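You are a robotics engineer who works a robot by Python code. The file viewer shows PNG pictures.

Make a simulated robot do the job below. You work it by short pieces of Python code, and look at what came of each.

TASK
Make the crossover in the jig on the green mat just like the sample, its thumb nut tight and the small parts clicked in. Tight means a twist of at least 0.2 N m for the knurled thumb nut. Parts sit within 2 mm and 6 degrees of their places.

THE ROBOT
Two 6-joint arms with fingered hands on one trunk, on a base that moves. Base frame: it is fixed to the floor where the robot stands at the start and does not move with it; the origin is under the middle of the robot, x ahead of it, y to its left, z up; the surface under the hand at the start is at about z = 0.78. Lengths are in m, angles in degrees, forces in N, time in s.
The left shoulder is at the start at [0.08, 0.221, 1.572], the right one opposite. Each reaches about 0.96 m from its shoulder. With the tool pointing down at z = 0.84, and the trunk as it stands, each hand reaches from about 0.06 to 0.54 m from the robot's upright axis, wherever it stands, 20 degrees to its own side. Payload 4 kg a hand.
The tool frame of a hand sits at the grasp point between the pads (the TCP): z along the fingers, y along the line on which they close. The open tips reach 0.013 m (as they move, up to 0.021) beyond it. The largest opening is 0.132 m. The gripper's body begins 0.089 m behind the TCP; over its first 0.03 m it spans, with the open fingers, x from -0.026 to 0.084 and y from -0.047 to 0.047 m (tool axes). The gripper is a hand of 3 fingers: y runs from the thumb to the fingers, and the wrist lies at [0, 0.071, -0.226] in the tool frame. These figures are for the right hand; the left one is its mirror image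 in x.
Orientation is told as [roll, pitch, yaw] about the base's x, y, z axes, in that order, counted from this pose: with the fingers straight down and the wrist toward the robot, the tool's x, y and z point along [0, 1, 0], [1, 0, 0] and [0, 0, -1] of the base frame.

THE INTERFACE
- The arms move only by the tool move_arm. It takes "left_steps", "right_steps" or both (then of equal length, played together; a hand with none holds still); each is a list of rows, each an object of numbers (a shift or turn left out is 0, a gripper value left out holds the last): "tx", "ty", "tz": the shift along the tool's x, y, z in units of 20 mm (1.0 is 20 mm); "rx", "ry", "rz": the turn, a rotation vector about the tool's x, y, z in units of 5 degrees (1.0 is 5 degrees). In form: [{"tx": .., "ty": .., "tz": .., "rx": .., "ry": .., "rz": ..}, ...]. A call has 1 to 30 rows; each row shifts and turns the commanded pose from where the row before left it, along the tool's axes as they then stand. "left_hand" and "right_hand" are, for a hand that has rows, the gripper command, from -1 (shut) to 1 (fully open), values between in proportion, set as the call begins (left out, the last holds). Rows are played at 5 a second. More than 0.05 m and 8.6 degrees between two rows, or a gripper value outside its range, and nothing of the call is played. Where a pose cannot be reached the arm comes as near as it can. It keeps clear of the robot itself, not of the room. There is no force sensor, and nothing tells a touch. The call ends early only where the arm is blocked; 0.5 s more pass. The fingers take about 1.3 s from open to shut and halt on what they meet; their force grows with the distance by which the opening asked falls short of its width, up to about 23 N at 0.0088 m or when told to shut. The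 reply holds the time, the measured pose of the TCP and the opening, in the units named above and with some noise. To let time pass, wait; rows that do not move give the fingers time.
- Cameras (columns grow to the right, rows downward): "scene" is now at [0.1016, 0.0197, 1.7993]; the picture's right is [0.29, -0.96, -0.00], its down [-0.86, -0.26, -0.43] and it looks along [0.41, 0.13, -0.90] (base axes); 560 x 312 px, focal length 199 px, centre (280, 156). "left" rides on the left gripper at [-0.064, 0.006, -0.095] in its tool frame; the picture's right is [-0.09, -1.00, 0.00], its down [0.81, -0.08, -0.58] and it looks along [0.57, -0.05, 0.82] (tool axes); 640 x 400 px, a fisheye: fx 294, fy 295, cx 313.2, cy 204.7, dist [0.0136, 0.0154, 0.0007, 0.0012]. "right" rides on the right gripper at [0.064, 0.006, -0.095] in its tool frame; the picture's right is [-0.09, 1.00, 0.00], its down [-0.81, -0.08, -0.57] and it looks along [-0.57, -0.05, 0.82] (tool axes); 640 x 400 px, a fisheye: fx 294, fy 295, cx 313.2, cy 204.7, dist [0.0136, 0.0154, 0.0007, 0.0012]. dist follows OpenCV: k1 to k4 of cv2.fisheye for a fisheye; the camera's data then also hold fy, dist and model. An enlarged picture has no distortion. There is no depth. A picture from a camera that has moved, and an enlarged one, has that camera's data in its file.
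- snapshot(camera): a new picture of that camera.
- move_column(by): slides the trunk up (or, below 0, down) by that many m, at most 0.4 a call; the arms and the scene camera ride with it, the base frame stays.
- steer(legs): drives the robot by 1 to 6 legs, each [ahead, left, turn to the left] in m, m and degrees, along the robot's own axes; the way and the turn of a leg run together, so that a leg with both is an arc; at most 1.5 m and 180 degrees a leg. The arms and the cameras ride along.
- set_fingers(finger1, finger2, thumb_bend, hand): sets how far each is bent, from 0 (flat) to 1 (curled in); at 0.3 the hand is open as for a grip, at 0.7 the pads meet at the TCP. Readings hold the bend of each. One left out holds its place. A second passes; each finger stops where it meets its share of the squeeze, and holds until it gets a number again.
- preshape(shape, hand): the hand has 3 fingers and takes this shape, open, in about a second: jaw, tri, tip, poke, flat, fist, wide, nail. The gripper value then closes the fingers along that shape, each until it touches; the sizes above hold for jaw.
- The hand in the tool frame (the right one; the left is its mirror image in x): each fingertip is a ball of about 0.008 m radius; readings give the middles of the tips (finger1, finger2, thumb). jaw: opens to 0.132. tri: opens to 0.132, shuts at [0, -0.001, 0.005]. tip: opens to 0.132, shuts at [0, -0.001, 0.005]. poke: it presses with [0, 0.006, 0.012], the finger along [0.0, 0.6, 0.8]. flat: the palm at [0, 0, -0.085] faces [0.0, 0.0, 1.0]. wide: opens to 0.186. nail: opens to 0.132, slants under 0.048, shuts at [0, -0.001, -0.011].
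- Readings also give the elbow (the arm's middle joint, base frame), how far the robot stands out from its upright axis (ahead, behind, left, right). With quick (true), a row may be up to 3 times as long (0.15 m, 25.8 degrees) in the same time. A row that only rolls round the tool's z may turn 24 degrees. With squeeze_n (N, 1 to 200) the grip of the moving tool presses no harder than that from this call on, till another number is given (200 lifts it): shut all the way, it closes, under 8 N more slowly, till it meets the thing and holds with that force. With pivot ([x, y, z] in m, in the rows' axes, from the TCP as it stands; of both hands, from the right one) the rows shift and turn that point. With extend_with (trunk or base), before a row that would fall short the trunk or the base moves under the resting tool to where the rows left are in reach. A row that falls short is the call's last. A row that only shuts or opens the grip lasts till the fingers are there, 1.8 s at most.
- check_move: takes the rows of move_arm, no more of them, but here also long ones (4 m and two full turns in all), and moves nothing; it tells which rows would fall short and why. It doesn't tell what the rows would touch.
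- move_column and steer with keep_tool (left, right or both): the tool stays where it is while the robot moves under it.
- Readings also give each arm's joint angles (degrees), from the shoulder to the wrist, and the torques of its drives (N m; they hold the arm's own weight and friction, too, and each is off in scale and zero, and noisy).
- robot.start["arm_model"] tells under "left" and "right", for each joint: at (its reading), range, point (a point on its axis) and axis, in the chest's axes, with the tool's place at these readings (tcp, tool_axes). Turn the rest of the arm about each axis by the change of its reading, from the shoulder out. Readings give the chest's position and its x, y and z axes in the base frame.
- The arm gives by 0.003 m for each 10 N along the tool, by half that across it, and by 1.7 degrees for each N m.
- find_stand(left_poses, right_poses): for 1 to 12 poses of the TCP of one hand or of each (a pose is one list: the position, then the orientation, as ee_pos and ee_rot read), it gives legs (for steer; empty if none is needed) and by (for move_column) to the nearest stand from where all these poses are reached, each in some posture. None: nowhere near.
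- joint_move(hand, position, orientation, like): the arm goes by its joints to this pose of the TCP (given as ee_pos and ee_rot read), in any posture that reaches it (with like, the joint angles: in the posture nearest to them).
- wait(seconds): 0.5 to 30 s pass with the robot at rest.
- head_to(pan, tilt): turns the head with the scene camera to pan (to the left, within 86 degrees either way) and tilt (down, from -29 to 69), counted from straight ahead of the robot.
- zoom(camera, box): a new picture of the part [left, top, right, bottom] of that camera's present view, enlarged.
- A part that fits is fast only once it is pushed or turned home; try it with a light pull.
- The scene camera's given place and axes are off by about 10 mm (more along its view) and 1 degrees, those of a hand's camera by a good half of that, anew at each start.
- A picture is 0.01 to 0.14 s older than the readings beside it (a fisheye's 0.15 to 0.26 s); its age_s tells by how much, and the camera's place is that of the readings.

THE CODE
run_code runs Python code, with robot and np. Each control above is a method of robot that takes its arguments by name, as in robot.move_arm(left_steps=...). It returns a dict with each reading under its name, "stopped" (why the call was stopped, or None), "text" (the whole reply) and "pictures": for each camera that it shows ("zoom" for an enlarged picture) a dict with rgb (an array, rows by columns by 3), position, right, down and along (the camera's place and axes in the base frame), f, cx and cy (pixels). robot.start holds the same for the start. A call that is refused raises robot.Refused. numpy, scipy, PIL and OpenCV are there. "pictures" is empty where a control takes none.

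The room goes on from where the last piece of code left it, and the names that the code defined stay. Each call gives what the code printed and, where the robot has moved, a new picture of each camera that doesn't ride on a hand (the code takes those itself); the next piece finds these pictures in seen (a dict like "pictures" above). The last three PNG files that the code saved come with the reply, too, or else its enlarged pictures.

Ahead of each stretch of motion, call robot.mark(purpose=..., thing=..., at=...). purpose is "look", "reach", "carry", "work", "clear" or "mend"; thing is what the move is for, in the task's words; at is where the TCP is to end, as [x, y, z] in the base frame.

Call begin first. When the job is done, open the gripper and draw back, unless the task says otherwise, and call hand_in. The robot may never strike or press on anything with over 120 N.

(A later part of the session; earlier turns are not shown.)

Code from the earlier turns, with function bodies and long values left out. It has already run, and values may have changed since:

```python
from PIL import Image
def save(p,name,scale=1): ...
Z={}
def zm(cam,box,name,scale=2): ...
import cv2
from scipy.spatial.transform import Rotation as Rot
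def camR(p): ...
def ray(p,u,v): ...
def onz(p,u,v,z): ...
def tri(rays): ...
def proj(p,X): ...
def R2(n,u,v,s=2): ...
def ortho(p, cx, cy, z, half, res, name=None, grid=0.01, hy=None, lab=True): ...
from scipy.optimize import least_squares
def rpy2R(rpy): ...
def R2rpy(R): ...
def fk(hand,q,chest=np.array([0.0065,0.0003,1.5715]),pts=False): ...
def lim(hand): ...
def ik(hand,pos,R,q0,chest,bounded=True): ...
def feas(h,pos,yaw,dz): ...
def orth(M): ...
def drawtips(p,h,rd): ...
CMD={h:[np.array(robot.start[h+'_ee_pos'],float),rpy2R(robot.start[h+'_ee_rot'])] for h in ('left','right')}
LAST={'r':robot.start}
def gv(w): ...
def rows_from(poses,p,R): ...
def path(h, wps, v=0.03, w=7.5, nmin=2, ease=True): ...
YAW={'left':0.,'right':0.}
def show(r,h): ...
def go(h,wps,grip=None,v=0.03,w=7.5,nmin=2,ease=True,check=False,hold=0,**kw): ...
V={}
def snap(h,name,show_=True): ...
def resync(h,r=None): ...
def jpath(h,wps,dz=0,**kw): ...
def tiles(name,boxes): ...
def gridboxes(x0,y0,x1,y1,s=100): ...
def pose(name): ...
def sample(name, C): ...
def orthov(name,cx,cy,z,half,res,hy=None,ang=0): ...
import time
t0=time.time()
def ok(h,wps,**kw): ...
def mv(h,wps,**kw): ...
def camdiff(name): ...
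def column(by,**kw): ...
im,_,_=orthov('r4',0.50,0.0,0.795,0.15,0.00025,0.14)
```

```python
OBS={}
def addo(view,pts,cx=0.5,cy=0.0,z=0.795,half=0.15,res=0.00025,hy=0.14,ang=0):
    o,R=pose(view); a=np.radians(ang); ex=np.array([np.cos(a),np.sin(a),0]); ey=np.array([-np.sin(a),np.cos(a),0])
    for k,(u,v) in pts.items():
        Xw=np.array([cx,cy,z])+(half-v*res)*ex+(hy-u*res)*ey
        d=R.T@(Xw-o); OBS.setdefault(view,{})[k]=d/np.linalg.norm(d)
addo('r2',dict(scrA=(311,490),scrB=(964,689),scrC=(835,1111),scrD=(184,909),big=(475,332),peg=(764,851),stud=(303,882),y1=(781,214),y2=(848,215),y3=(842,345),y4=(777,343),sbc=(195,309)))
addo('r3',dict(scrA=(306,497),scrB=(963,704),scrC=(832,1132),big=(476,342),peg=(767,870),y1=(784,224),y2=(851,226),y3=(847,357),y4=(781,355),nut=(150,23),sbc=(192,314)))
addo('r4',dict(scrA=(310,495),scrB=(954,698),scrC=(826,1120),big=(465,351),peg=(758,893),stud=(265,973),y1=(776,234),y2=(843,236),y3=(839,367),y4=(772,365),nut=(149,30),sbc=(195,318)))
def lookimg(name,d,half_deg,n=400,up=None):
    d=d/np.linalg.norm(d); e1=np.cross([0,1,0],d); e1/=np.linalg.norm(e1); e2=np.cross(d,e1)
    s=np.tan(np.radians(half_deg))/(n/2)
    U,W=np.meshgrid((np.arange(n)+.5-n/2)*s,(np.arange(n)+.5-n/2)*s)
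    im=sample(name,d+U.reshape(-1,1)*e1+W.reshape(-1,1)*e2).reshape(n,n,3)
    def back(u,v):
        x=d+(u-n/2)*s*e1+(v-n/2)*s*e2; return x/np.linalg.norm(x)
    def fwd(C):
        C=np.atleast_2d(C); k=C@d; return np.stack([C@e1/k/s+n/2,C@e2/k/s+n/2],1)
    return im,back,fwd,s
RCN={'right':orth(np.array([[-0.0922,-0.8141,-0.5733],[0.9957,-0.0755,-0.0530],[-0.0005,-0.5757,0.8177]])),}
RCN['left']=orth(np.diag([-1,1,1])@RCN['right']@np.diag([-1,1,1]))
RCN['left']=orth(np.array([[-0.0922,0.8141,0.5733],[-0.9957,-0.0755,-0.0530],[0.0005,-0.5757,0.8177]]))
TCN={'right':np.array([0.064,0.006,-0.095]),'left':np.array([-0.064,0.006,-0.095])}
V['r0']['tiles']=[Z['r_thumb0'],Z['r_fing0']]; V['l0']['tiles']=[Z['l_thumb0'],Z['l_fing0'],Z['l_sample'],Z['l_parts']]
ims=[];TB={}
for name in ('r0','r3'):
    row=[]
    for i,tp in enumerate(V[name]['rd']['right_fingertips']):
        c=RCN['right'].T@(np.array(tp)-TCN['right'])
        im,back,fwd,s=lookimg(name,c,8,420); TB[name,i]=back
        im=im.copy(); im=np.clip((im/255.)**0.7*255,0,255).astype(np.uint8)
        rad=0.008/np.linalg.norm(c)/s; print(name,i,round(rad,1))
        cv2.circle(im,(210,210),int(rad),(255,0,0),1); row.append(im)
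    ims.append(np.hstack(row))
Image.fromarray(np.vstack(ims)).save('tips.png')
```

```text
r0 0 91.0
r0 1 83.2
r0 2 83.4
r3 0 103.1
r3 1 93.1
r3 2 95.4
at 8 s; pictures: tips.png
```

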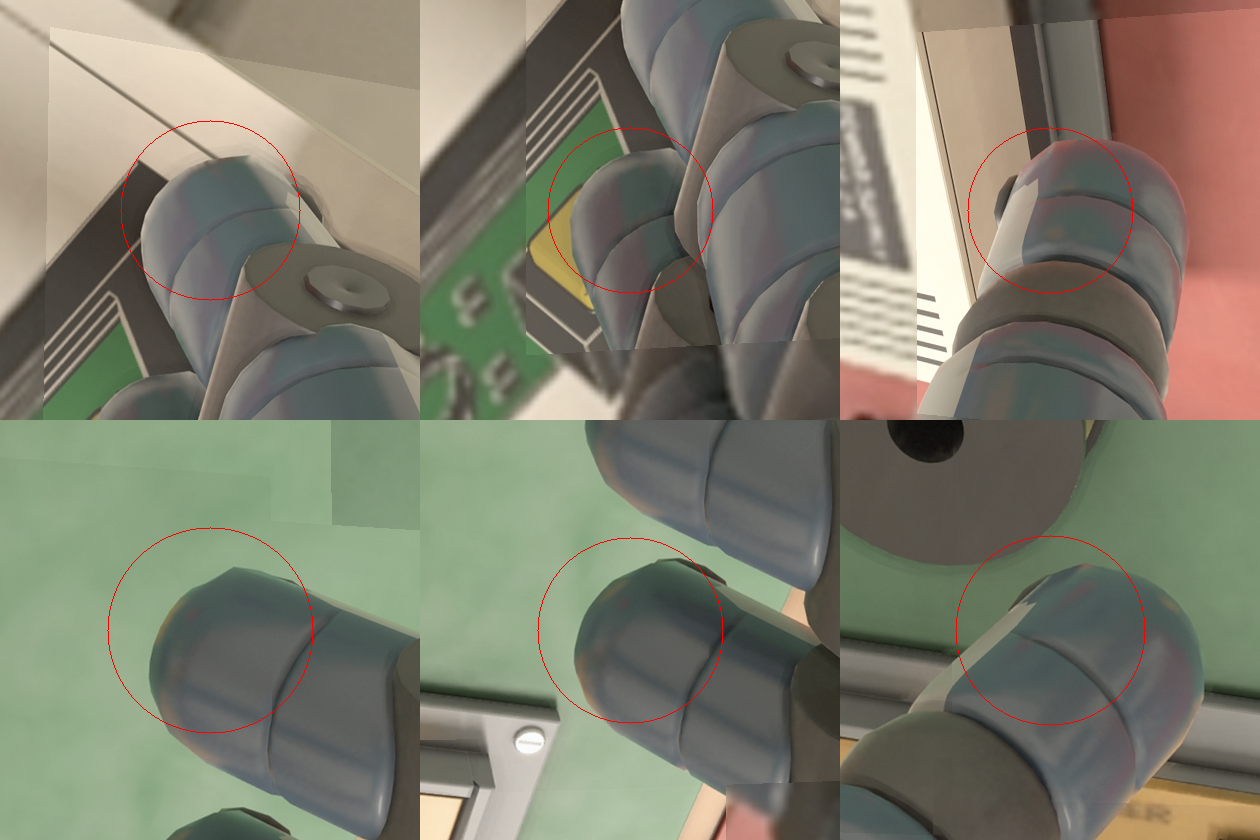

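```python
TIPO=[]  # (hand, tool point, direction in camera axes)
for (name,i),(u,v) in {('r0',0):(229,244),('r0',1):(231,230),('r0',2):(262,224),('r3',0):(247,246),('r3',1):(245,232),('r3',2):(269,239)}.items():
    TIPO.append(('right',np.array(V[name]['rd']['right_fingertips'][i]),TB[name,i](u,v)))
PT={}; HE={'right':np.zeros(6),'left':np.zeros(6)}; DV={}
def he(h,x=None):
    x=HE[h] if x is None else x
    return TCN[h]+x[:3]*1e-3, RCN[h]@Rot.from_rotvec(np.radians(x[3:])).as_matrix()
def tool0(name):
    p=V[name];h=p['hand']; R=camR(p)@RCN[h].T; return np.array(p['position'])-R@TCN[h],R
def toolp(name,d=None):
    d=DV.get(name,np.zeros(6)) if d is None else d
    t,R=tool0(name); return t+d[:3]*1e-3, Rot.from_rotvec(np.radians(d[3:])).as_matrix()@R
def camp(name,d=None,x=None):
    t,R=toolp(name,d); tc,Rc=he(V[name]['hand'],x); return t+R@tc,R@Rc
EXTRA=[]  # functions of PT dict -> residuals (in sigmas)
SIG={}
def BA(verbose=True,sp=0.7,sr=0.08):
    views=[v for v in OBS if OBS[v]]
    cnt={}
    for v in views:
        for k in OBS[v]: cnt.setdefault(k,[]).append(v)
    names=[k for k in cnt if len(cnt[k])>=2]
    for k in names:
        if k not in PT:
            PT[k]=tri([(camp(v)[0],camp(v)[1]@OBS[v][k]) for v in cnt[k]])[0]
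    idx={k:i for i,k in enumerate(names)}
    pre={v:([idx[k] for k in OBS[v] if k in idx],np.array([OBS[v][k] for k in OBS[v] if k in idx]),np.array([SIG.get((v,k),SIG.get(k,1.0)) for k in OBS[v] if k in idx])) for v in views}
    x0=np.r_[HE['right'],HE['left'],np.concatenate([DV.get(v,np.zeros(6)) for v in views]),np.concatenate([PT[k]*1000 for k in names])]
    nv=len(views)
    def f(x,rep=False):
        H={'right':x[:6],'left':x[6:12]}; P=x[12+6*nv:].reshape(-1,3)/1000; out=[]
        for h in H: out+= [H[h][:3]/5,H[h][3:]/0.6]
        for j,v in enumerate(views):
            d=x[12+6*j:18+6*j]; h=V[v]['hand']; t,R=toolp(v,d); tc,Rc=he(h,H[h]); o=t+R@tc; Rw=R@Rc
            out+=[d[:3]/sp,d[3:]/sr,(t-np.array(V[v]['rd'][h+'_ee_pos']))*1000/sp]
            ii,D,sg=pre[v]
            if len(ii)==0: continue
            C=(P[ii]-o)@Rw; n=np.linalg.norm(C,axis=1,keepdims=True); e=(C/n-D)
            out.append((e/0.001/sg[:,None]).ravel())
            if rep: print(v,'d',np.round(d,2),{names[i]:round(float(np.linalg.norm(ee)*nn[0]*1000),2) for i,ee,nn in zip(ii,e,n)})
        for h,tp,dd in TIPO:
            tc,Rc=he(h,H[h]); c=Rc.T@(tp-tc); e=(c-dd*np.linalg.norm(c))*1000; out.append(e/0.9)
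            if rep: print('tip',h,np.round(Rc@e,2))
        PD={k:P[i] for k,i in idx.items()}
        for g in EXTRA: out.append(np.atleast_1d(g(PD)))
        return np.concatenate(out)
    s=least_squares(f,x0,loss='soft_l1',f_scale=2.0)
    x=s.x; HE['right']=x[:6]; HE['left']=x[6:12]
    for j,v in enumerate(views): DV[v]=x[12+6*j:18+6*j]
    for k,i in idx.items(): PT[k]=x[12+6*nv+3*i:15+6*nv+3*i]/1000
    for v in V: V[v]['cal']=camp(v)
    cov=np.linalg.pinv(s.jac.T@s.jac); sd=np.sqrt(np.diag(cov))
    if verbose:
        f(x,True)
        for k,i in idx.items(): print(k,PT[k],np.round(sd[12+6*nv+3*i:15+6*nv+3*i],1))
    print('HE right',np.round(HE['right'],2),np.round(sd[:6],2)); print('HE left',np.round(HE['left'],2),np.round(sd[6:12],2))
def level(keys,s=0.2):
    def g(P):
        z=np.array([P[k][2] for k in keys if k in P]); return (z-z.mean())*1000/s if len(z) else np.zeros(1)
    return g
EXTRA=[level(['scrA','scrB','scrC','scrD']),level(['y1','y2','y3','y4'])]
SIG.update(stud=3,sbc=2)
BA()
```

```text
r2 d [ 1.71 -0.47  0.54 -0.   -0.01 -0.  ] {'scrA': 0.1, 'scrB': 0.08, 'scrC': 0.12, 'big': 0.08, 'peg': 0.07, 'stud': 0.01, 'y1': 0.02, 'y2': 0.24, 'y3': 0.2, 'y4': 0.09, 'sbc': 0.2}
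r3 d [-0.41  0.57 -0.32  0.03  0.02  0.02] {'scrA': 0.12, 'scrB': 0.13, 'scrC': 0.07, 'big': 0.06, 'peg': 0.09, 'y1': 0.14, 'y2': 0.06, 'y3': 0.15, 'y4': 0.15, 'nut': 0.01, 'sbc': 0.28}
r4 d [ 1.01 -0.61  0.87 -0.01 -0.01 -0.02] {'scrA': 0.04, 'scrB': 0.05, 'scrC': 0.14, 'big': 0.09, 'peg': 0.04, 'stud': 0.01, 'y1': 0.08, 'y2': 0.14, 'y3': 0.1, 'y4': 0.08, 'nut': 0.01, 'sbc': 0.09}
tip right [0.28 0.21 0.01]
tip right [-0.2   0.06 -0.2 ]
tip right [-0.31  0.07 -0.16]
tip right [ 0.22 -0.07  0.14]
tip right [-0.07 -0.12 -0.02]
tip right [ 0.59 -0.48  0.21]
scrA [0.5244 0.0739 0.7902] [2.4 2.6 3.2]
scrB [ 0.472  -0.0961  0.7902] [2.9 1.  3.2]
scrC [ 0.3605 -0.062   0.7902] [4.7 1.5 3.2]
big [0.5713 0.022  0.8057] [1.7 1.8 3.1]
peg [ 0.4507 -0.0477  0.8107] [3.4 1.1 3. ]
stud [0.4667 0.0438 0.8327] [5.4 3.6 4.1]
y1 [ 0.5999 -0.0521  0.8075] [1.1 0.7 3. ]
y2 [ 0.5995 -0.0677  0.8075] [1.1 0.6 3. ]
y3 [ 0.5688 -0.0665  0.8075] [1.5 0.6 3. ]
y4 [ 0.5692 -0.051   0.8075] [1.5 0.7 3. ]
sbc [0.5728 0.1012 0.7929] [2.3 4.2 4.4]
nut [0.6477 0.1083 0.7966] [1.3 3.6 3.5]
HE right [ 3.99 -1.92 -0.84 -0.3  -0.68 -0.2 ] [0.69 0.74 0.77 0.22 0.27 0.28]
HE left [-0.  0.  0.  0.  0. -0.] [5.  5.  5.  0.6 0.6 0.6]
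at 8 s; pictures: none, as the robot has not moved
```

```python
LB={}
def looks(items,fn,n=600,cols=2,gamma=0.7,marks=None):
    ims=[]
    for j,(name,X,half) in enumerate(items):
        o,R=pose(name); c=R.T@(np.array(X)-o)
        im,back,fwd,s=lookimg(name,c,np.degrees(np.arctan(half/np.linalg.norm(c))),n)
        im=np.clip((im/255.)**gamma*255,0,255).astype(np.uint8).copy()
        if marks is not None:
            for M in marks:
                uv=fwd((np.atleast_2d(M)-o)@R)
                if len(uv)==1: cv2.drawMarker(im,(int(round(uv[0,0]-.5)),int(round(uv[0,1]-.5))),(255,0,0),cv2.MARKER_CROSS,9,1)
                else: cv2.polylines(im,[np.round((uv-.5)*16).astype(np.int32)],False,(255,0,255),1,cv2.LINE_AA,4)
        cv2.putText(im,name,(5,18),0,0.6,(255,255,255),1)
        LB[fn,j]=(name,back,(j%cols)*n,(j//cols)*n); ims.append(im)
    while len(ims)%cols: ims.append(np.zeros_like(ims[0]))
    Image.fromarray(np.vstack([np.hstack(ims[i:i+cols]) for i in range(0,len(ims),cols)])).save(fn+'.png')
def pick(fn,j,pts,add=True):
    name,back,ox,oy=LB[fn,j]; out={}
    for k,(u,v) in pts.items():
        d=back(u-ox,v-oy); out[k]=(pose(name)[0],pose(name)[1]@d)
        if add: OBS.setdefault(name,{})[k]=d
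    return out
looks([('r2',(0.395,-0.03,0.8),0.03),('r4',(0.395,-0.03,0.8),0.03),('r2',(0.584,-0.059,0.8),0.025),('r4',(0.584,-0.059,0.8),0.025)],'a')
looks([('r3',(0.59,0.225,0.8),0.035),('r4',(0.58,0.16,0.8),0.04),('r3',(0.535,0.15,0.81),0.04),('r4',(0.535,0.15,0.81),0.04)],'b')
```

```text
at 8 s; pictures: a.png, b.png
```

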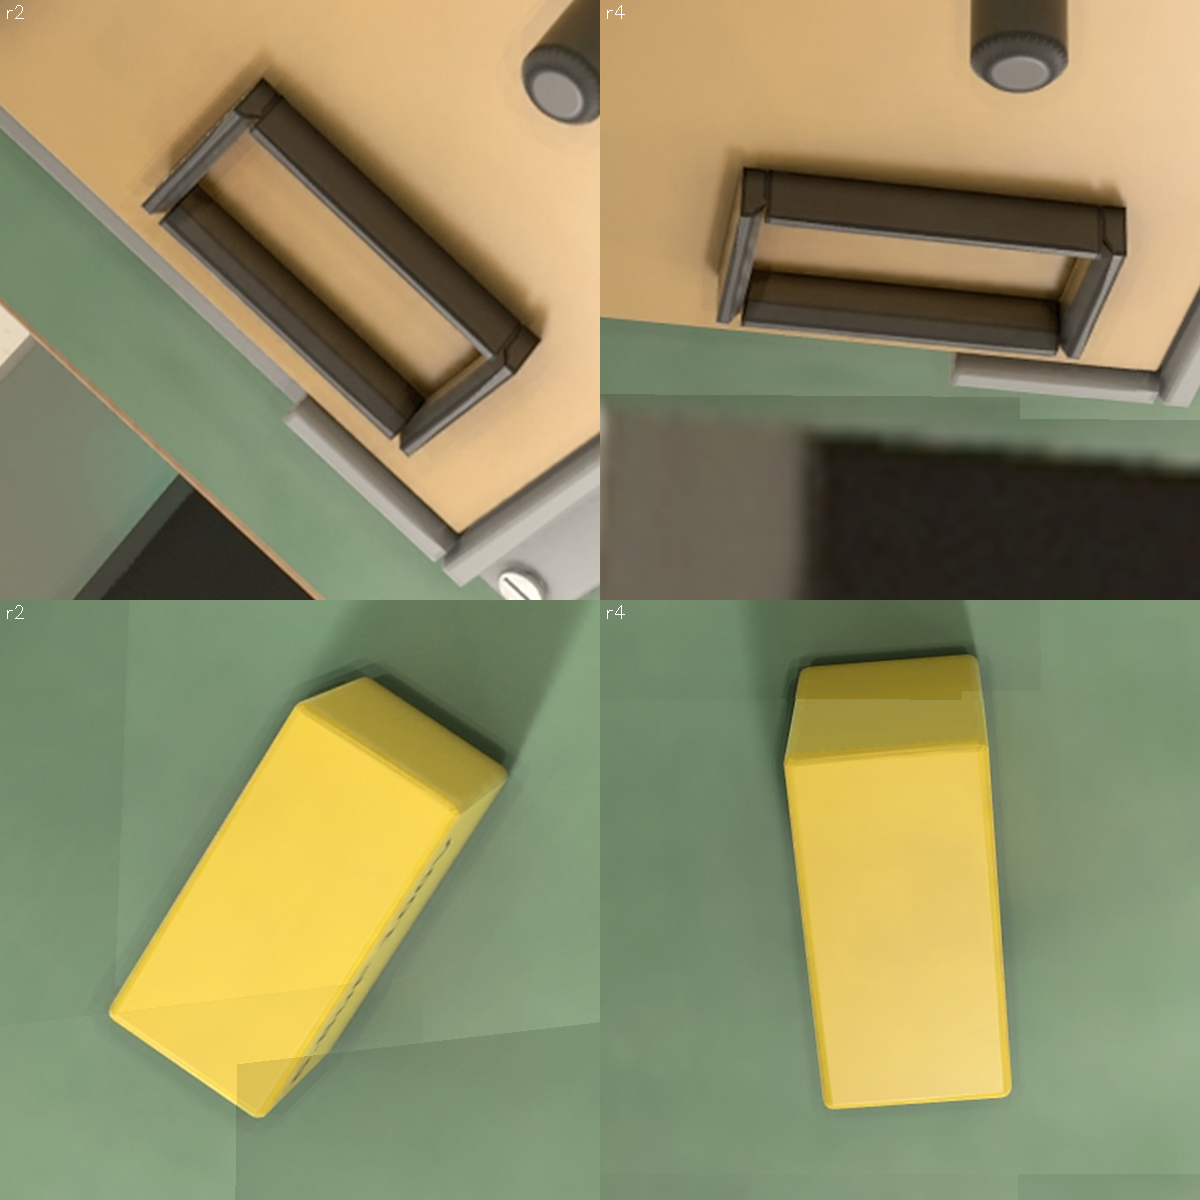

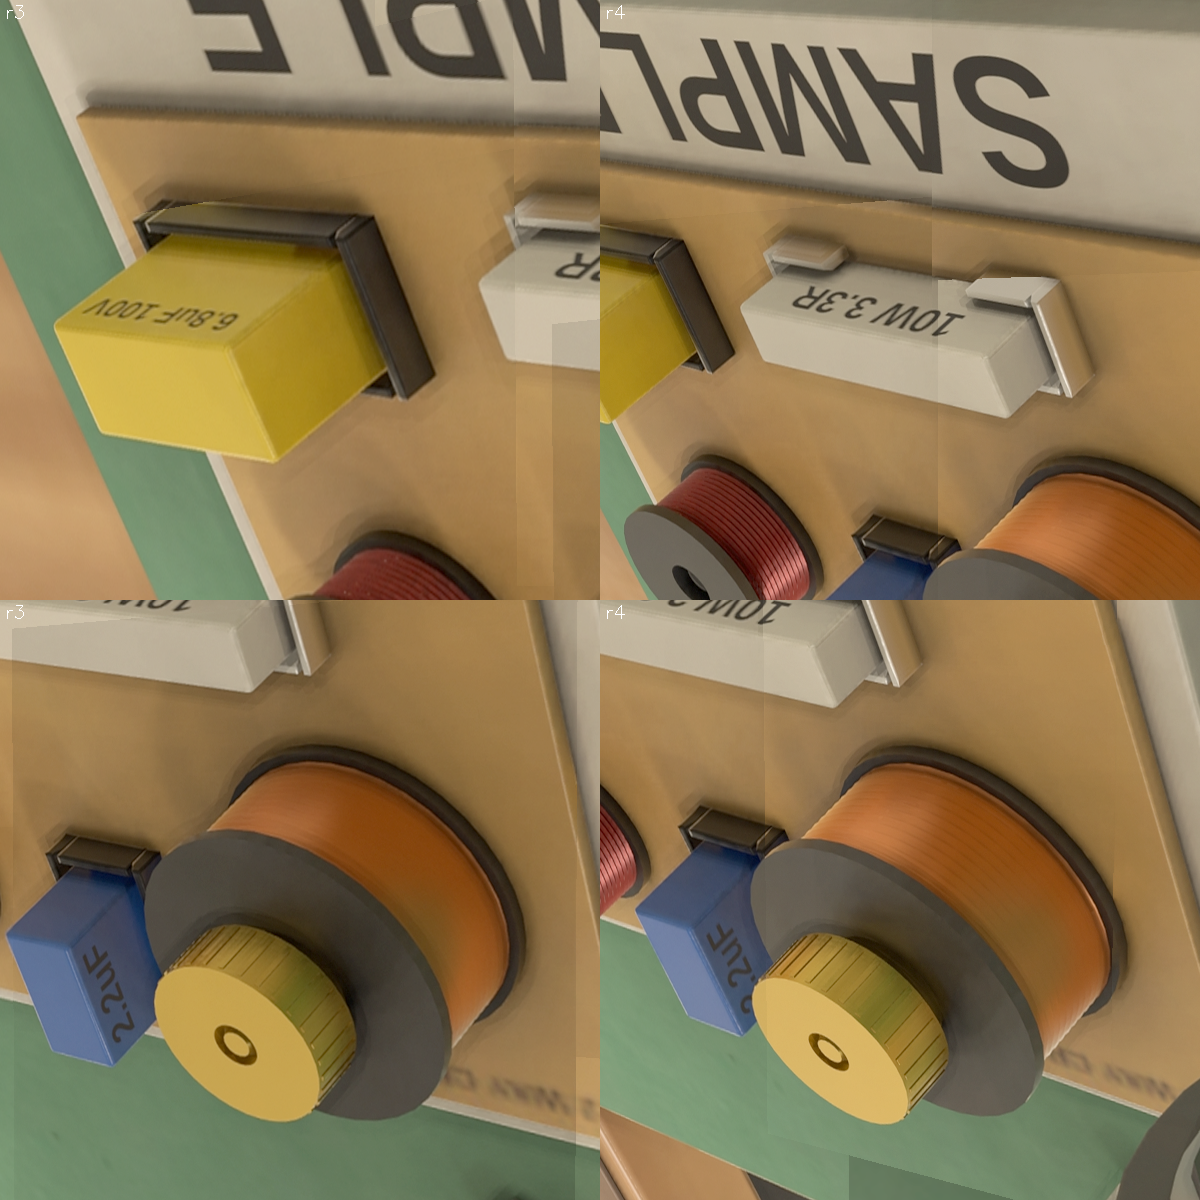

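```python
pick('a',0,dict(ysb1=(263,79),ysb2=(539,340),ysf1=(252,128),ysf2=(490,358),ysf4=(161,221),ysf3=(393,437)))
pick('a',1,dict(ysb1=(745,168),ysb2=(1126,208),ysf1=(768,220),ysf2=(1099,256),ysf4=(742,324),ysf3=(1056,353)))
pick('a',2,dict(yb1=(367,676),yb2=(509,773),y1=(298,704),y2=(461,813),y3=(261,1120),y4=(107,1014)))
pick('a',3,dict(yb1=(801,667),yb2=(977,654),y1=(784,761),y2=(989,745),y3=(1012,1096),y4=(825,1110)))
def vert(a,b,s=0.2): return lambda P:(P[a][:2]-P[b][:2])*1000/s if a in P and b in P else np.zeros(2)
EXTRA+=[level(['ysb1','ysb2']),level(['ysf1','ysf2','ysf3','ysf4']),vert('y1','yb1'),vert('y2','yb2'),level(['yb1','yb2'])]
BA()
```

```text
r2 d [ 1.89 -0.52  0.58 -0.01 -0.01  0.  ] {'scrA': 0.04, 'scrB': 0.15, 'scrC': 0.03, 'big': 0.04, 'peg': 0.11, 'stud': 0.03, 'y1': 0.09, 'y2': 0.06, 'y3': 0.1, 'y4': 0.07, 'sbc': 0.05, 'ysb1': 0.01, 'ysb2': 0.09, 'ysf1': 0.01, 'ysf2': 0.12, 'ysf4': 0.07, 'ysf3': 0.02, 'yb1': 0.14, 'yb2': 0.13}
r3 d [-0.43  0.59 -0.38  0.03  0.02  0.02] {'scrA': 0.1, 'scrB': 0.15, 'scrC': 0.06, 'big': 0.06, 'peg': 0.08, 'y1': 0.18, 'y2': 0.11, 'y3': 0.2, 'y4': 0.2, 'nut': 0.05, 'sbc': 0.27}
r4 d [ 0.93 -0.57  0.89 -0.01 -0.01 -0.03] {'scrA': 0.09, 'scrB': 0.06, 'scrC': 0.06, 'big': 0.03, 'peg': 0.09, 'stud': 0.02, 'y1': 0.03, 'y2': 0.07, 'y3': 0.05, 'y4': 0.07, 'nut': 0.04, 'sbc': 0.17, 'ysb1': 0.01, 'ysb2': 0.07, 'ysf1': 0.01, 'ysf2': 0.1, 'ysf4': 0.06, 'ysf3': 0.02, 'yb1': 0.04, 'yb2': 0.02}
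tip right [0.35 0.23 0.04]
tip right [-0.15  0.09 -0.18]
tip right [-0.31 -0.01 -0.22]
tip right [ 0.26 -0.09  0.17]
tip right [-0.06 -0.13 -0.01]
tip right [ 0.59 -0.56  0.19]
scrA [0.5248 0.0735 0.7905] [2.4 2.6 3.2]
scrB [ 0.4725 -0.096   0.7905] [2.9 1.  3.2]
scrC [ 0.3615 -0.0619  0.7905] [4.7 1.5 3.2]
big [0.5719 0.0214 0.8067] [1.6 1.7 3. ]
peg [ 0.4513 -0.0477  0.8109] [3.4 1.1 3. ]
stud [0.4671 0.0437 0.8327] [5.3 3.5 4.1]
y1 [ 0.6005 -0.0523  0.809 ] [1.1 0.7 2.9]
y2 [ 0.5998 -0.0678  0.809 ] [1.  0.6 2.9]
y3 [ 0.5694 -0.0665  0.809 ] [1.5 0.6 2.9]
y4 [ 0.5699 -0.0512  0.809 ] [1.5 0.7 2.9]
sbc [0.5732 0.1006 0.7935] [2.2 4.2 4.4]
ysb1 [ 0.4187 -0.0185  0.7982] [4.1 1.5 3.3]
ysb2 [ 0.4079 -0.0533  0.7982] [4.2 1.3 3.3]
ysf1 [ 0.4181 -0.0208  0.8036] [4.  1.5 3.1]
ysf2 [ 0.4083 -0.0507  0.8036] [4.1 1.3 3.1]
ysf4 [ 0.3987 -0.0147  0.8036] [4.3 1.6 3.1]
ysf3 [ 0.3896 -0.045   0.8036] [4.4 1.4 3.1]
yb1 [ 0.6005 -0.0524  0.7854] [1.1 0.7 3.4]
yb2 [ 0.5998 -0.0677  0.7854] [1.1 0.6 3.4]
nut [0.6478 0.1078 0.7969] [1.3 3.5 3.4]
HE right [ 3.8  -1.85 -0.83 -0.24 -0.69 -0.16] [0.67 0.72 0.76 0.21 0.26 0.27]
HE left [-0. -0. -0.  0. -0. -0.] [5.  5.  5.  0.6 0.6 0.6]
at 8 s; pictures: none, as the robot has not moved
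```

```python
def rebase(h,name):
    t,R=toolp(name); print('rebase by mm',np.round((t-CMD[h][0])*1000,1),'rpy',np.round(R2rpy(R),2))
    y=R2rpy(R)[2]; YAW[h]=y+360*np.round((YAW[h]-y)/360); CMD[h]=[t,R]
rebase('right','r4')
r=mv('right',[((0.584,-0.0593,0.804),-92.2)],grip=gv(0.034),v=0.018)
p=snap('right','r5'); camdiff('r5')
tiles('r5',gridboxes(220,130,420,260,100)+[[330,300,420,380],[130,130,230,260]])
looks([('r5',(0.584,-0.059,0.8),0.04)],'a',n=900,cols=1,marks=[np.array([PT[k] for k in ('y1','y2','y3','y4','y1','yb1','yb2','y2')])]) if False else None
V['r5']['cal']=camp('r5')
looks([('r5',(0.584,-0.059,0.8),0.04)],'a',n=900,cols=1,marks=[np.array([PT[k] for k in ('y1','y2','y3','y4','y1','yb1','yb2','y2')])])
```

```text
rebase by mm [-2.4 -0.2  2.3] rpy [  0.08  -0.07 -91.83]
right t 8.9 stop None pos [0.5851, -0.0588, 0.8038] rot [0.0, -0.1, -92.5] open 0.0345 err mm [ 1.1  0.5 -0.2] chest 1.5224
   q [-10.4, 29.3, 0.0, 34.6, 44.9, -62.3, 81.5] tau [0.73, 15.71, -0.7, 8.22, 0.55, -0.1, -0.19] tips [[0.0123, 0.0251, 0.0051], [-0.0114, 0.0256, 0.0055], [0.0004, -0.0256, 0.0041]]
cam in read [ 0.0627  0.0052 -0.0933] in cmd [ 0.0637  0.0049 -0.0931]
at 9 s; pictures: scene, r5.png, a.png
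```

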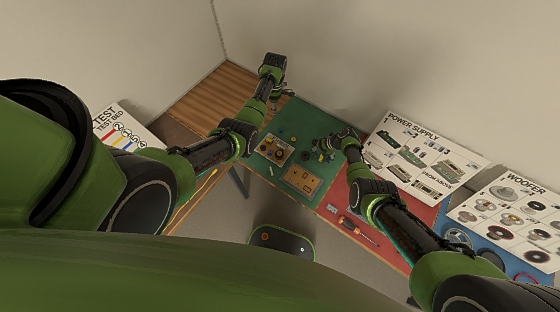

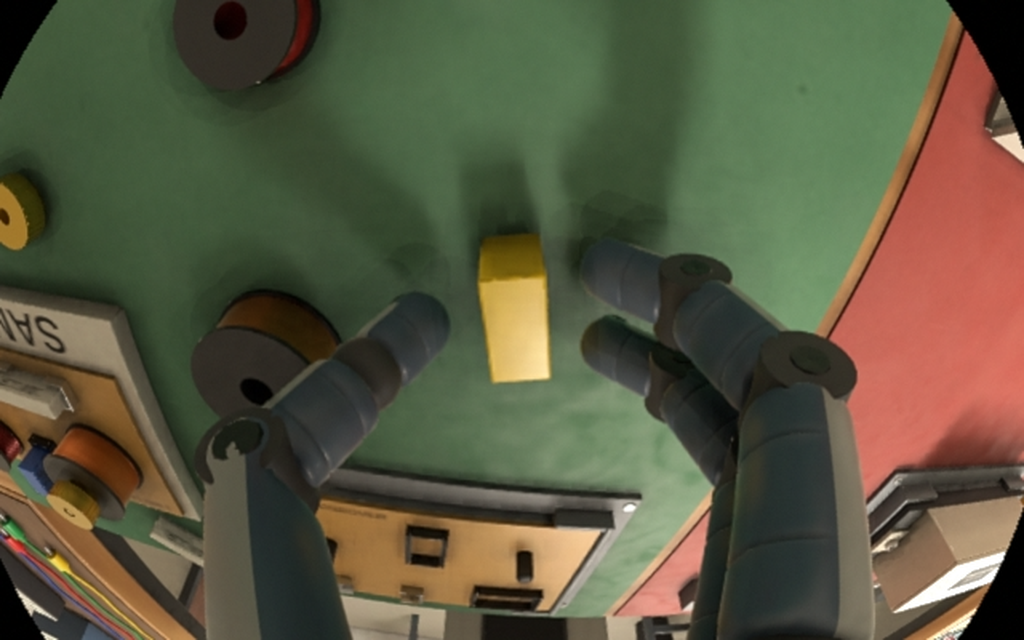

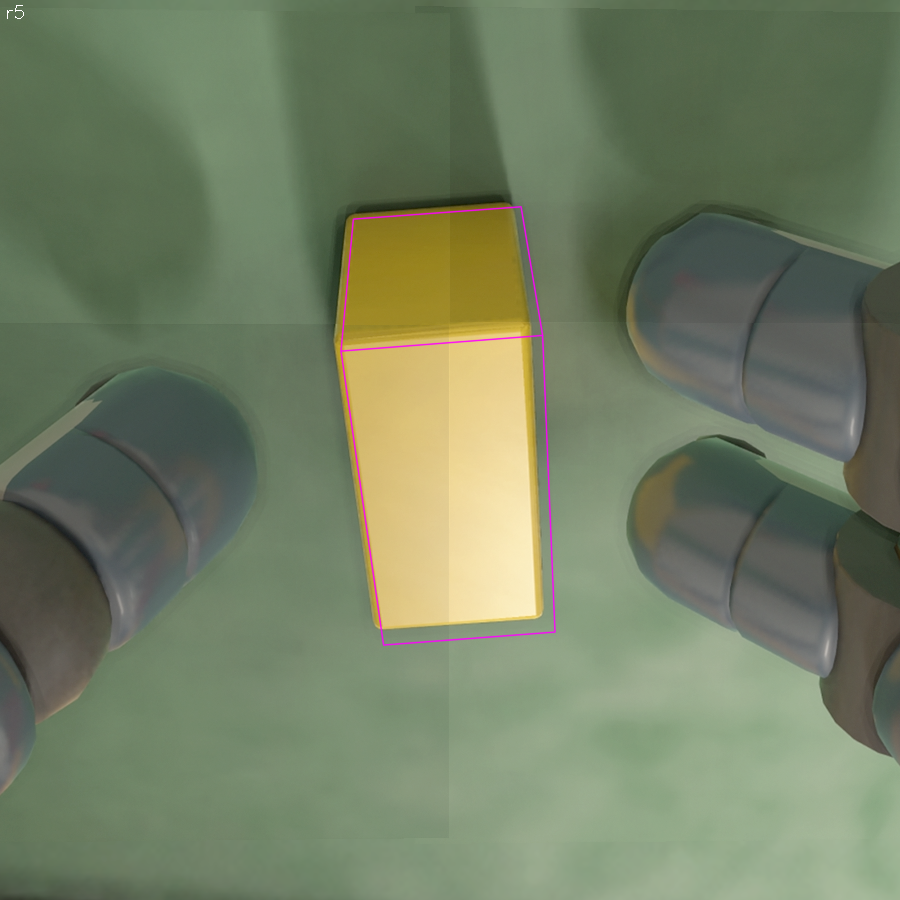

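```python
pick('a',0,dict(yb1=(347,215),yb2=(512,203),y1=(334,342),y2=(532,327),y3=(544,618),y4=(374,630)))
def match(k,view,ref,z=None,half=0.005,res=0.00005,search=0.004,X=None,add=True):
    # patch match of a level feature from a reference view
    X=PT[k] if X is None else X; z=X[2]
    o,R=pose(ref); d=R@OBS[ref][k]; Xr=o+d*(z-o[2])/d[2]
    a,_,_=orthov(ref,Xr[0],Xr[1],z,half,res); b,back,_=orthov(view,X[0],X[1],z,half+search,res)
    def g(i):
        i=cv2.GaussianBlur(i.astype(np.float32).sum(2),(0,0),2.5); i=np.log(i+40)
        return np.hypot(cv2.Sobel(i,cv2.CV_32F,1,0),cv2.Sobel(i,cv2.CV_32F,0,1))**0.7
    m=cv2.matchTemplate(g(b),g(a),cv2.TM_CCOEFF_NORMED); _,mx,_,loc=cv2.minMaxLoc(m)
    u=loc[0]+a.shape[1]/2; v=loc[1]+a.shape[0]/2
    print(view,k,'score',round(mx,2),'shift mm',round((u-b.shape[1]/2)*res*1000,2),round((v-b.shape[0]/2)*res*1000,2))
    if add and mx>0.45: OBS.setdefault(view,{})[k]=back(u,v)
    return mx
tiles('r5',[[100,0,205,62],[0,105,45,160]])
for k,hf in (('scrB',0.0035),('peg',0.003)): match(k,'r5','r4',half=hf)
# red coil: hole centre of the top flange
looks([('r3',(0.665,-0.01,0.80),0.02),('r4',(0.665,-0.01,0.80),0.02),('r5',(0.665,-0.01,0.80),0.02),('r5',PT['nut'],0.02)],'b')
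BA(False)
t,R=toolp('r5'); print(DV['r5']); 
for k in ('y1','y2','y3','y4','yb1','yb2'): print(k,PT[k],R.T@(PT[k]-t)*1000)
```

```text
r5 scrB score 0.85 shift mm -1.55 -3.35
r5 peg score 0.35 shift mm 1.9 -0.35
HE right [ 3.81 -1.83 -0.77 -0.27 -0.7  -0.2 ] [0.63 0.69 0.76 0.19 0.25 0.27]
HE left [-0. -0. -0.  0. -0. -0.] [5.  5.  5.  0.6 0.6 0.6]
[ 0.671  -0.561   1.0969  0.0019  0.005   0.0299]
y1 [ 0.5996 -0.0519  0.8058] [15.0123 -7.3849 -2.5476]
y2 [ 0.5989 -0.0676  0.8058] [15.0274  8.4086 -2.5253]
y3 [ 0.5679 -0.0663  0.8058] [-16.0016   8.3481  -2.4261]
y4 [ 0.5685 -0.0505  0.8058] [-16.0988  -7.3983  -2.4164]
yb1 [ 0.5996 -0.0519  0.782 ] [15.1376 -7.3841 21.2682]
yb2 [ 0.5989 -0.0675  0.7821] [15.059   8.2156 21.2579]
at 9 s; pictures: b.png
```

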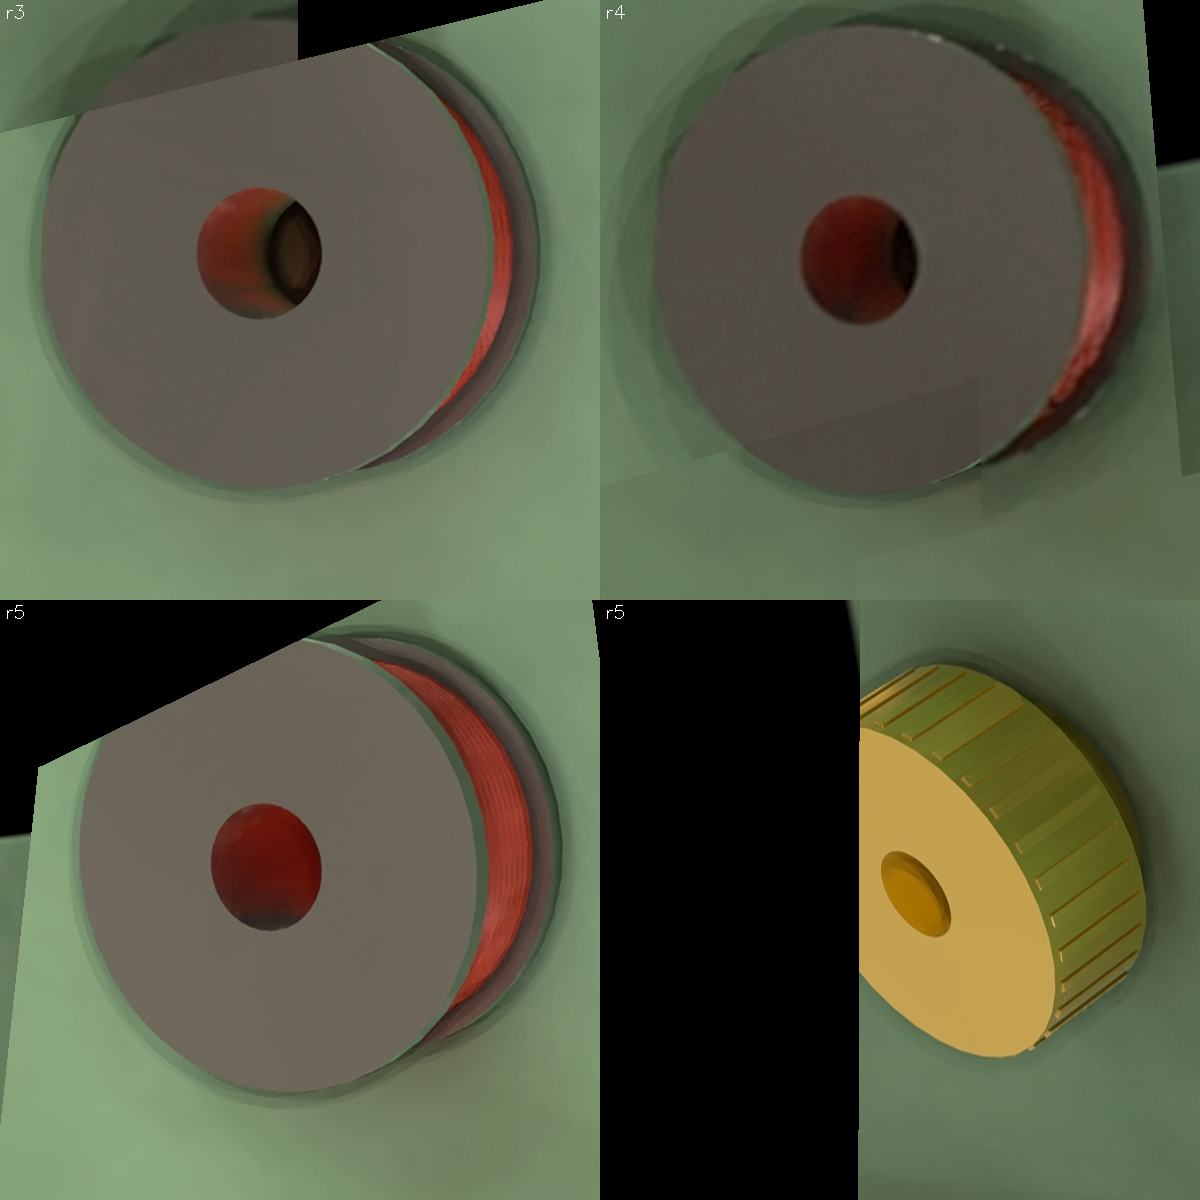

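```python
pick('b',0,dict(red=(259,253))); pick('b',1,dict(red=(860,259))); pick('b',2,dict(red=(266,867))); pick('b',3,dict(nut=(916,894)))
BA(False); print(PT['red'],PT['nut'])
def grip(h,val,**kw):
    r=robot.move_arm(**{h+'_steps':[dict(tx=0.0)],h+'_hand':val},**kw); LAST['r']=r; show(r,h); return r
r=grip('right',-1.0)
p=snap('right','r6'); camdiff('r6'); V['r6']['cal']=camp('r6')
tiles('r6',[[270,135,370,250]])
looks([('r6',(0.584,-0.059,0.8),0.03)],'a',n=900,cols=1,marks=[np.array([PT[k] for k in ('y1','y2','y3','y4','y1','yb1','yb2','y2')])])
```

```text
HE right [ 3.83 -1.82 -0.76 -0.28 -0.7  -0.18] [0.63 0.69 0.76 0.19 0.25 0.27]
HE left [ 0.  0. -0. -0.  0. -0.] [5.  5.  5.  0.6 0.6 0.6]
[ 0.6691 -0.0075  0.7978] [0.6478 0.1095 0.7953]
right t 10.5 stop None pos [0.5853, -0.0589, 0.8038] rot [0.0, -0.1, -92.5] open 0.0136 err mm [ 1.3  0.4 -0.2] chest 1.5224
   q [-10.4, 29.3, 0.0, 34.6, 45.0, -62.3, 81.5] tau [0.15, 15.48, -0.67, 8.39, 0.57, -0.24, -0.15] tips [[0.012, 0.0145, 0.0045], [-0.0118, 0.0147, 0.0052], [0.0002, -0.0123, 0.0033]]
cam in read [ 0.0627  0.0052 -0.0933] in cmd [ 0.0639  0.0049 -0.0931]
at 11 s; pictures: scene, r6.png, a.png
```

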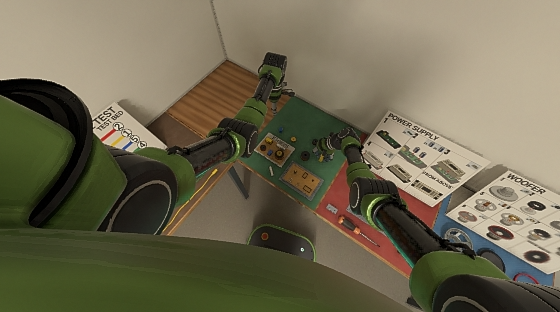

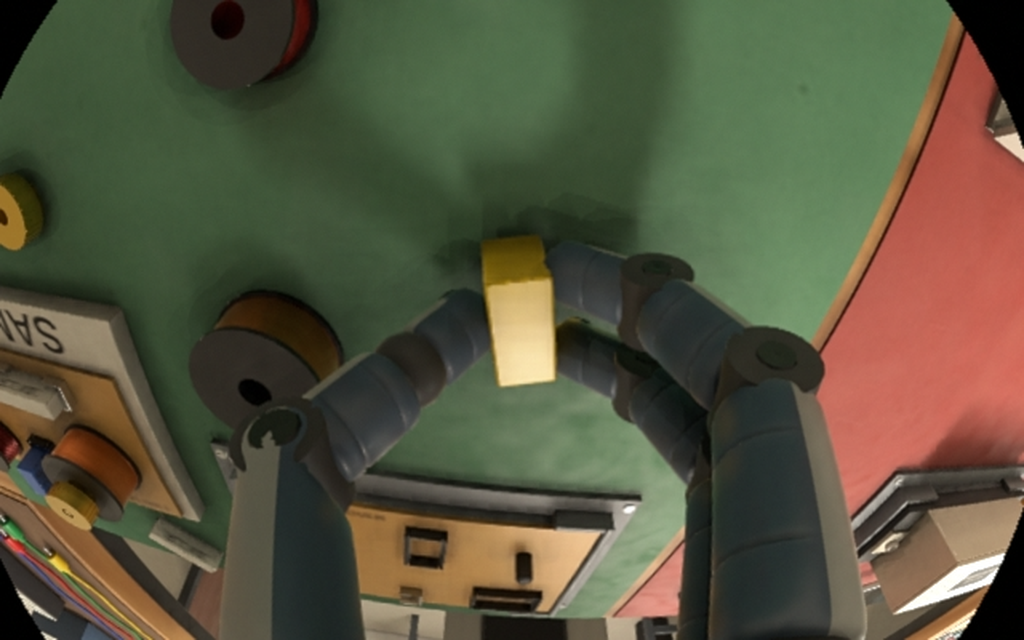

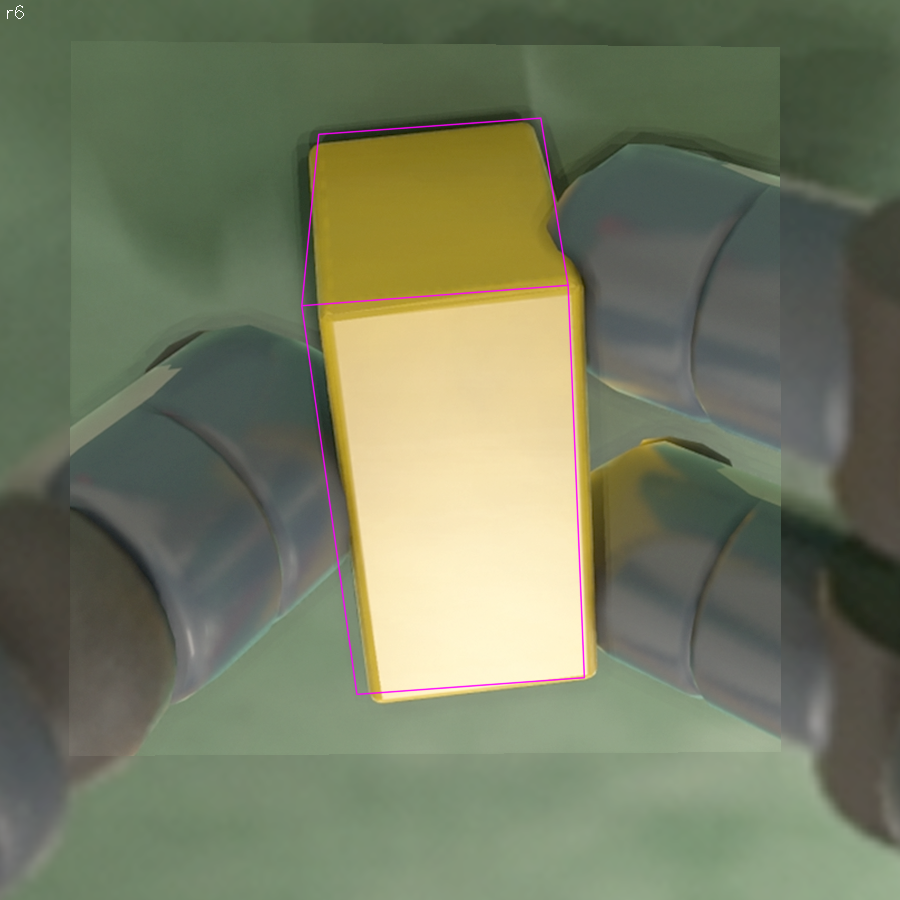

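```python
ysc=np.mean([PT[k] for k in ('ysf1','ysf2','ysf3','ysf4')],0); print(ysc, np.degrees(np.arctan2(*(PT['scrA']-PT['scrB'])[1::-1])))
rebase('right','r5')
wps=[((0.584,-0.0593,0.855),-92),((0.46,-0.04,0.855),-40),((ysc[0],ysc[1],0.84),-17.2)]
jpath('right',wps)
robot.mark(purpose='carry',thing='yellow capacitor',at=[ysc[0],ysc[1],0.816])
r=mv('right',wps)
p=snap('right','r7'); camdiff('r7'); V['r7']['cal']=camp('r7')
```

```text
[ 0.4002 -0.0321  0.8012] 72.84268667272893
rebase by mm [ 0.1  0.7 -0.7] rpy [ -0.16  -0.11 -92.39]
[ 0.584 -0.059  0.818] [ -0.  -0. -92.] [-10.  27.  42.  43. -66.  85.] 0.0 margin 40
[ 0.575 -0.058  0.844] [ -0.  -0. -88.] [-10.  23.  52.  41. -74.  88.] 0.0 margin 41
[ 0.558 -0.055  0.852] [ -0.  -0. -81.] [-11.  21.  57.  41. -80.  84.] 0.0 margin 35
[ 0.54  -0.052  0.854] [ -0.  -0. -73.] [-12.  19.  60.  40. -85.  80.] 0.0 margin 30
[ 0.522 -0.05   0.855] [  0.   0. -66.] [-13.  18.  63.  39. -90.  75.] 0.0 margin 25
[ 0.504 -0.047  0.855] [  0.   0. -58.] [-14.  16.  65.  38. -95.  71.] 0.0 margin 20
[ 0.486 -0.044  0.854] [  0.   0. -51.] [-15.  15.  67.  36. -99.  66.] 0.0 margin 16
[ 0.468 -0.041  0.853] [  0.   0. -43.] [ -17.   13.   69.   35. -102.   61.] 0.0 margin 13
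[ 0.449 -0.039  0.851] [  0.   0. -36.] [ -18.   12.   70.   33. -106.   57.] 0.0 margin 9
[ 0.43  -0.036  0.847] [  0.   0. -28.] [ -20.   10.   72.   31. -109.   52.] 0.0 margin 6
[ 0.41  -0.033  0.842] [  0.   0. -21.] [ -22.    9.   73.   28. -111.   46.] 0.0 margin 4
[ 0.4   -0.032  0.84 ] [  0.   0. -17.] [ -23.    8.   74.   27. -112.   44.] 0.0 margin 3
right t 13.7 stop None pos [0.4017, -0.0336, 0.8408] rot [0.1, 0.0, -17.3] open 0.014 err mm [ 1.5 -1.5  0.8] chest 1.5226
   q [-23.3, 7.6, 0.0, 73.7, 26.8, -111.5, 43.7] tau [0.59, 10.03, -0.72, 8.3, 0.47, -0.38, -0.18] tips [[0.012, 0.0145, 0.0045], [-0.0118, 0.0147, 0.0052], [0.0002, -0.0123, 0.0033]]
cam in read [ 0.0636  0.0049 -0.0939] in cmd [ 0.0624  0.0069 -0.0948]
at 14 s; pictures: scene, r7.png
```

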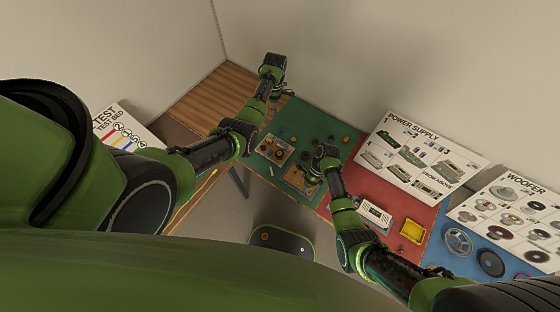

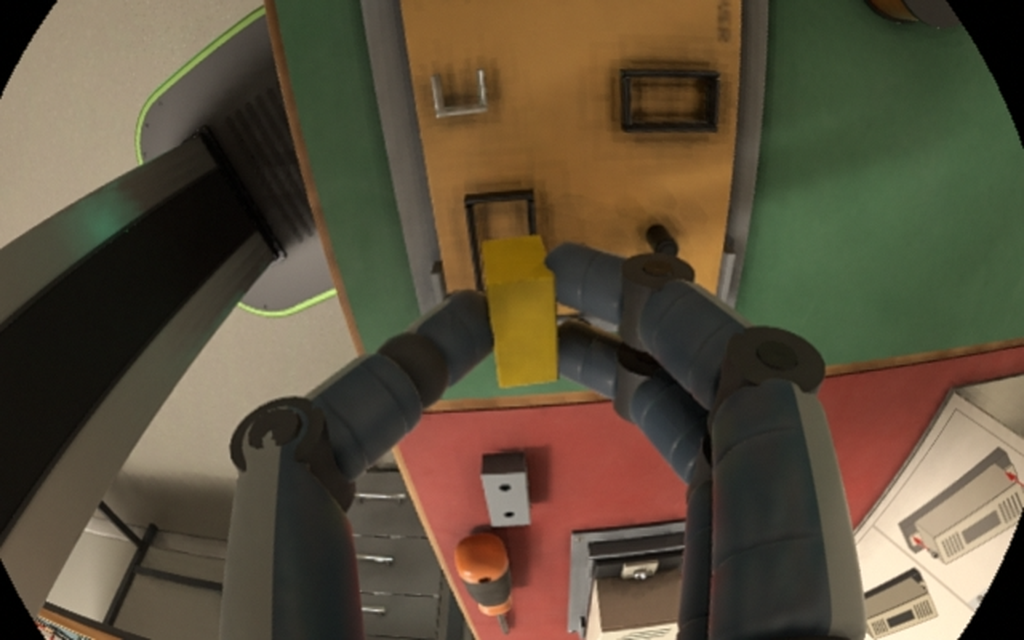

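```python
tiles('r7',[[275,105,365,185],[280,160,370,250],[255,25,325,85],[375,30,460,95],[385,125,440,175],[425,0,480,50]])
ym=[PT[k] for k in ('ysb1','ysf1','ysf4')]
bs=np.array([0.464,-0.001,0.80]); cl=np.array([0.409,0.023,0.8])
looks([('r7',(PT['ysf1']+PT['ysf4'])/2,0.018),('r7',toolp('r7')[0]+[0,0,-0.004],0.024),('r7',bs,0.022),('r7',cl,0.018)],'a',marks=ym)
looks([('r2',bs,0.022),('r4',bs,0.022),('r2',cl,0.018),('r4',cl,0.018)],'b')
```

```text
at 14 s; pictures: a.png, b.png
```

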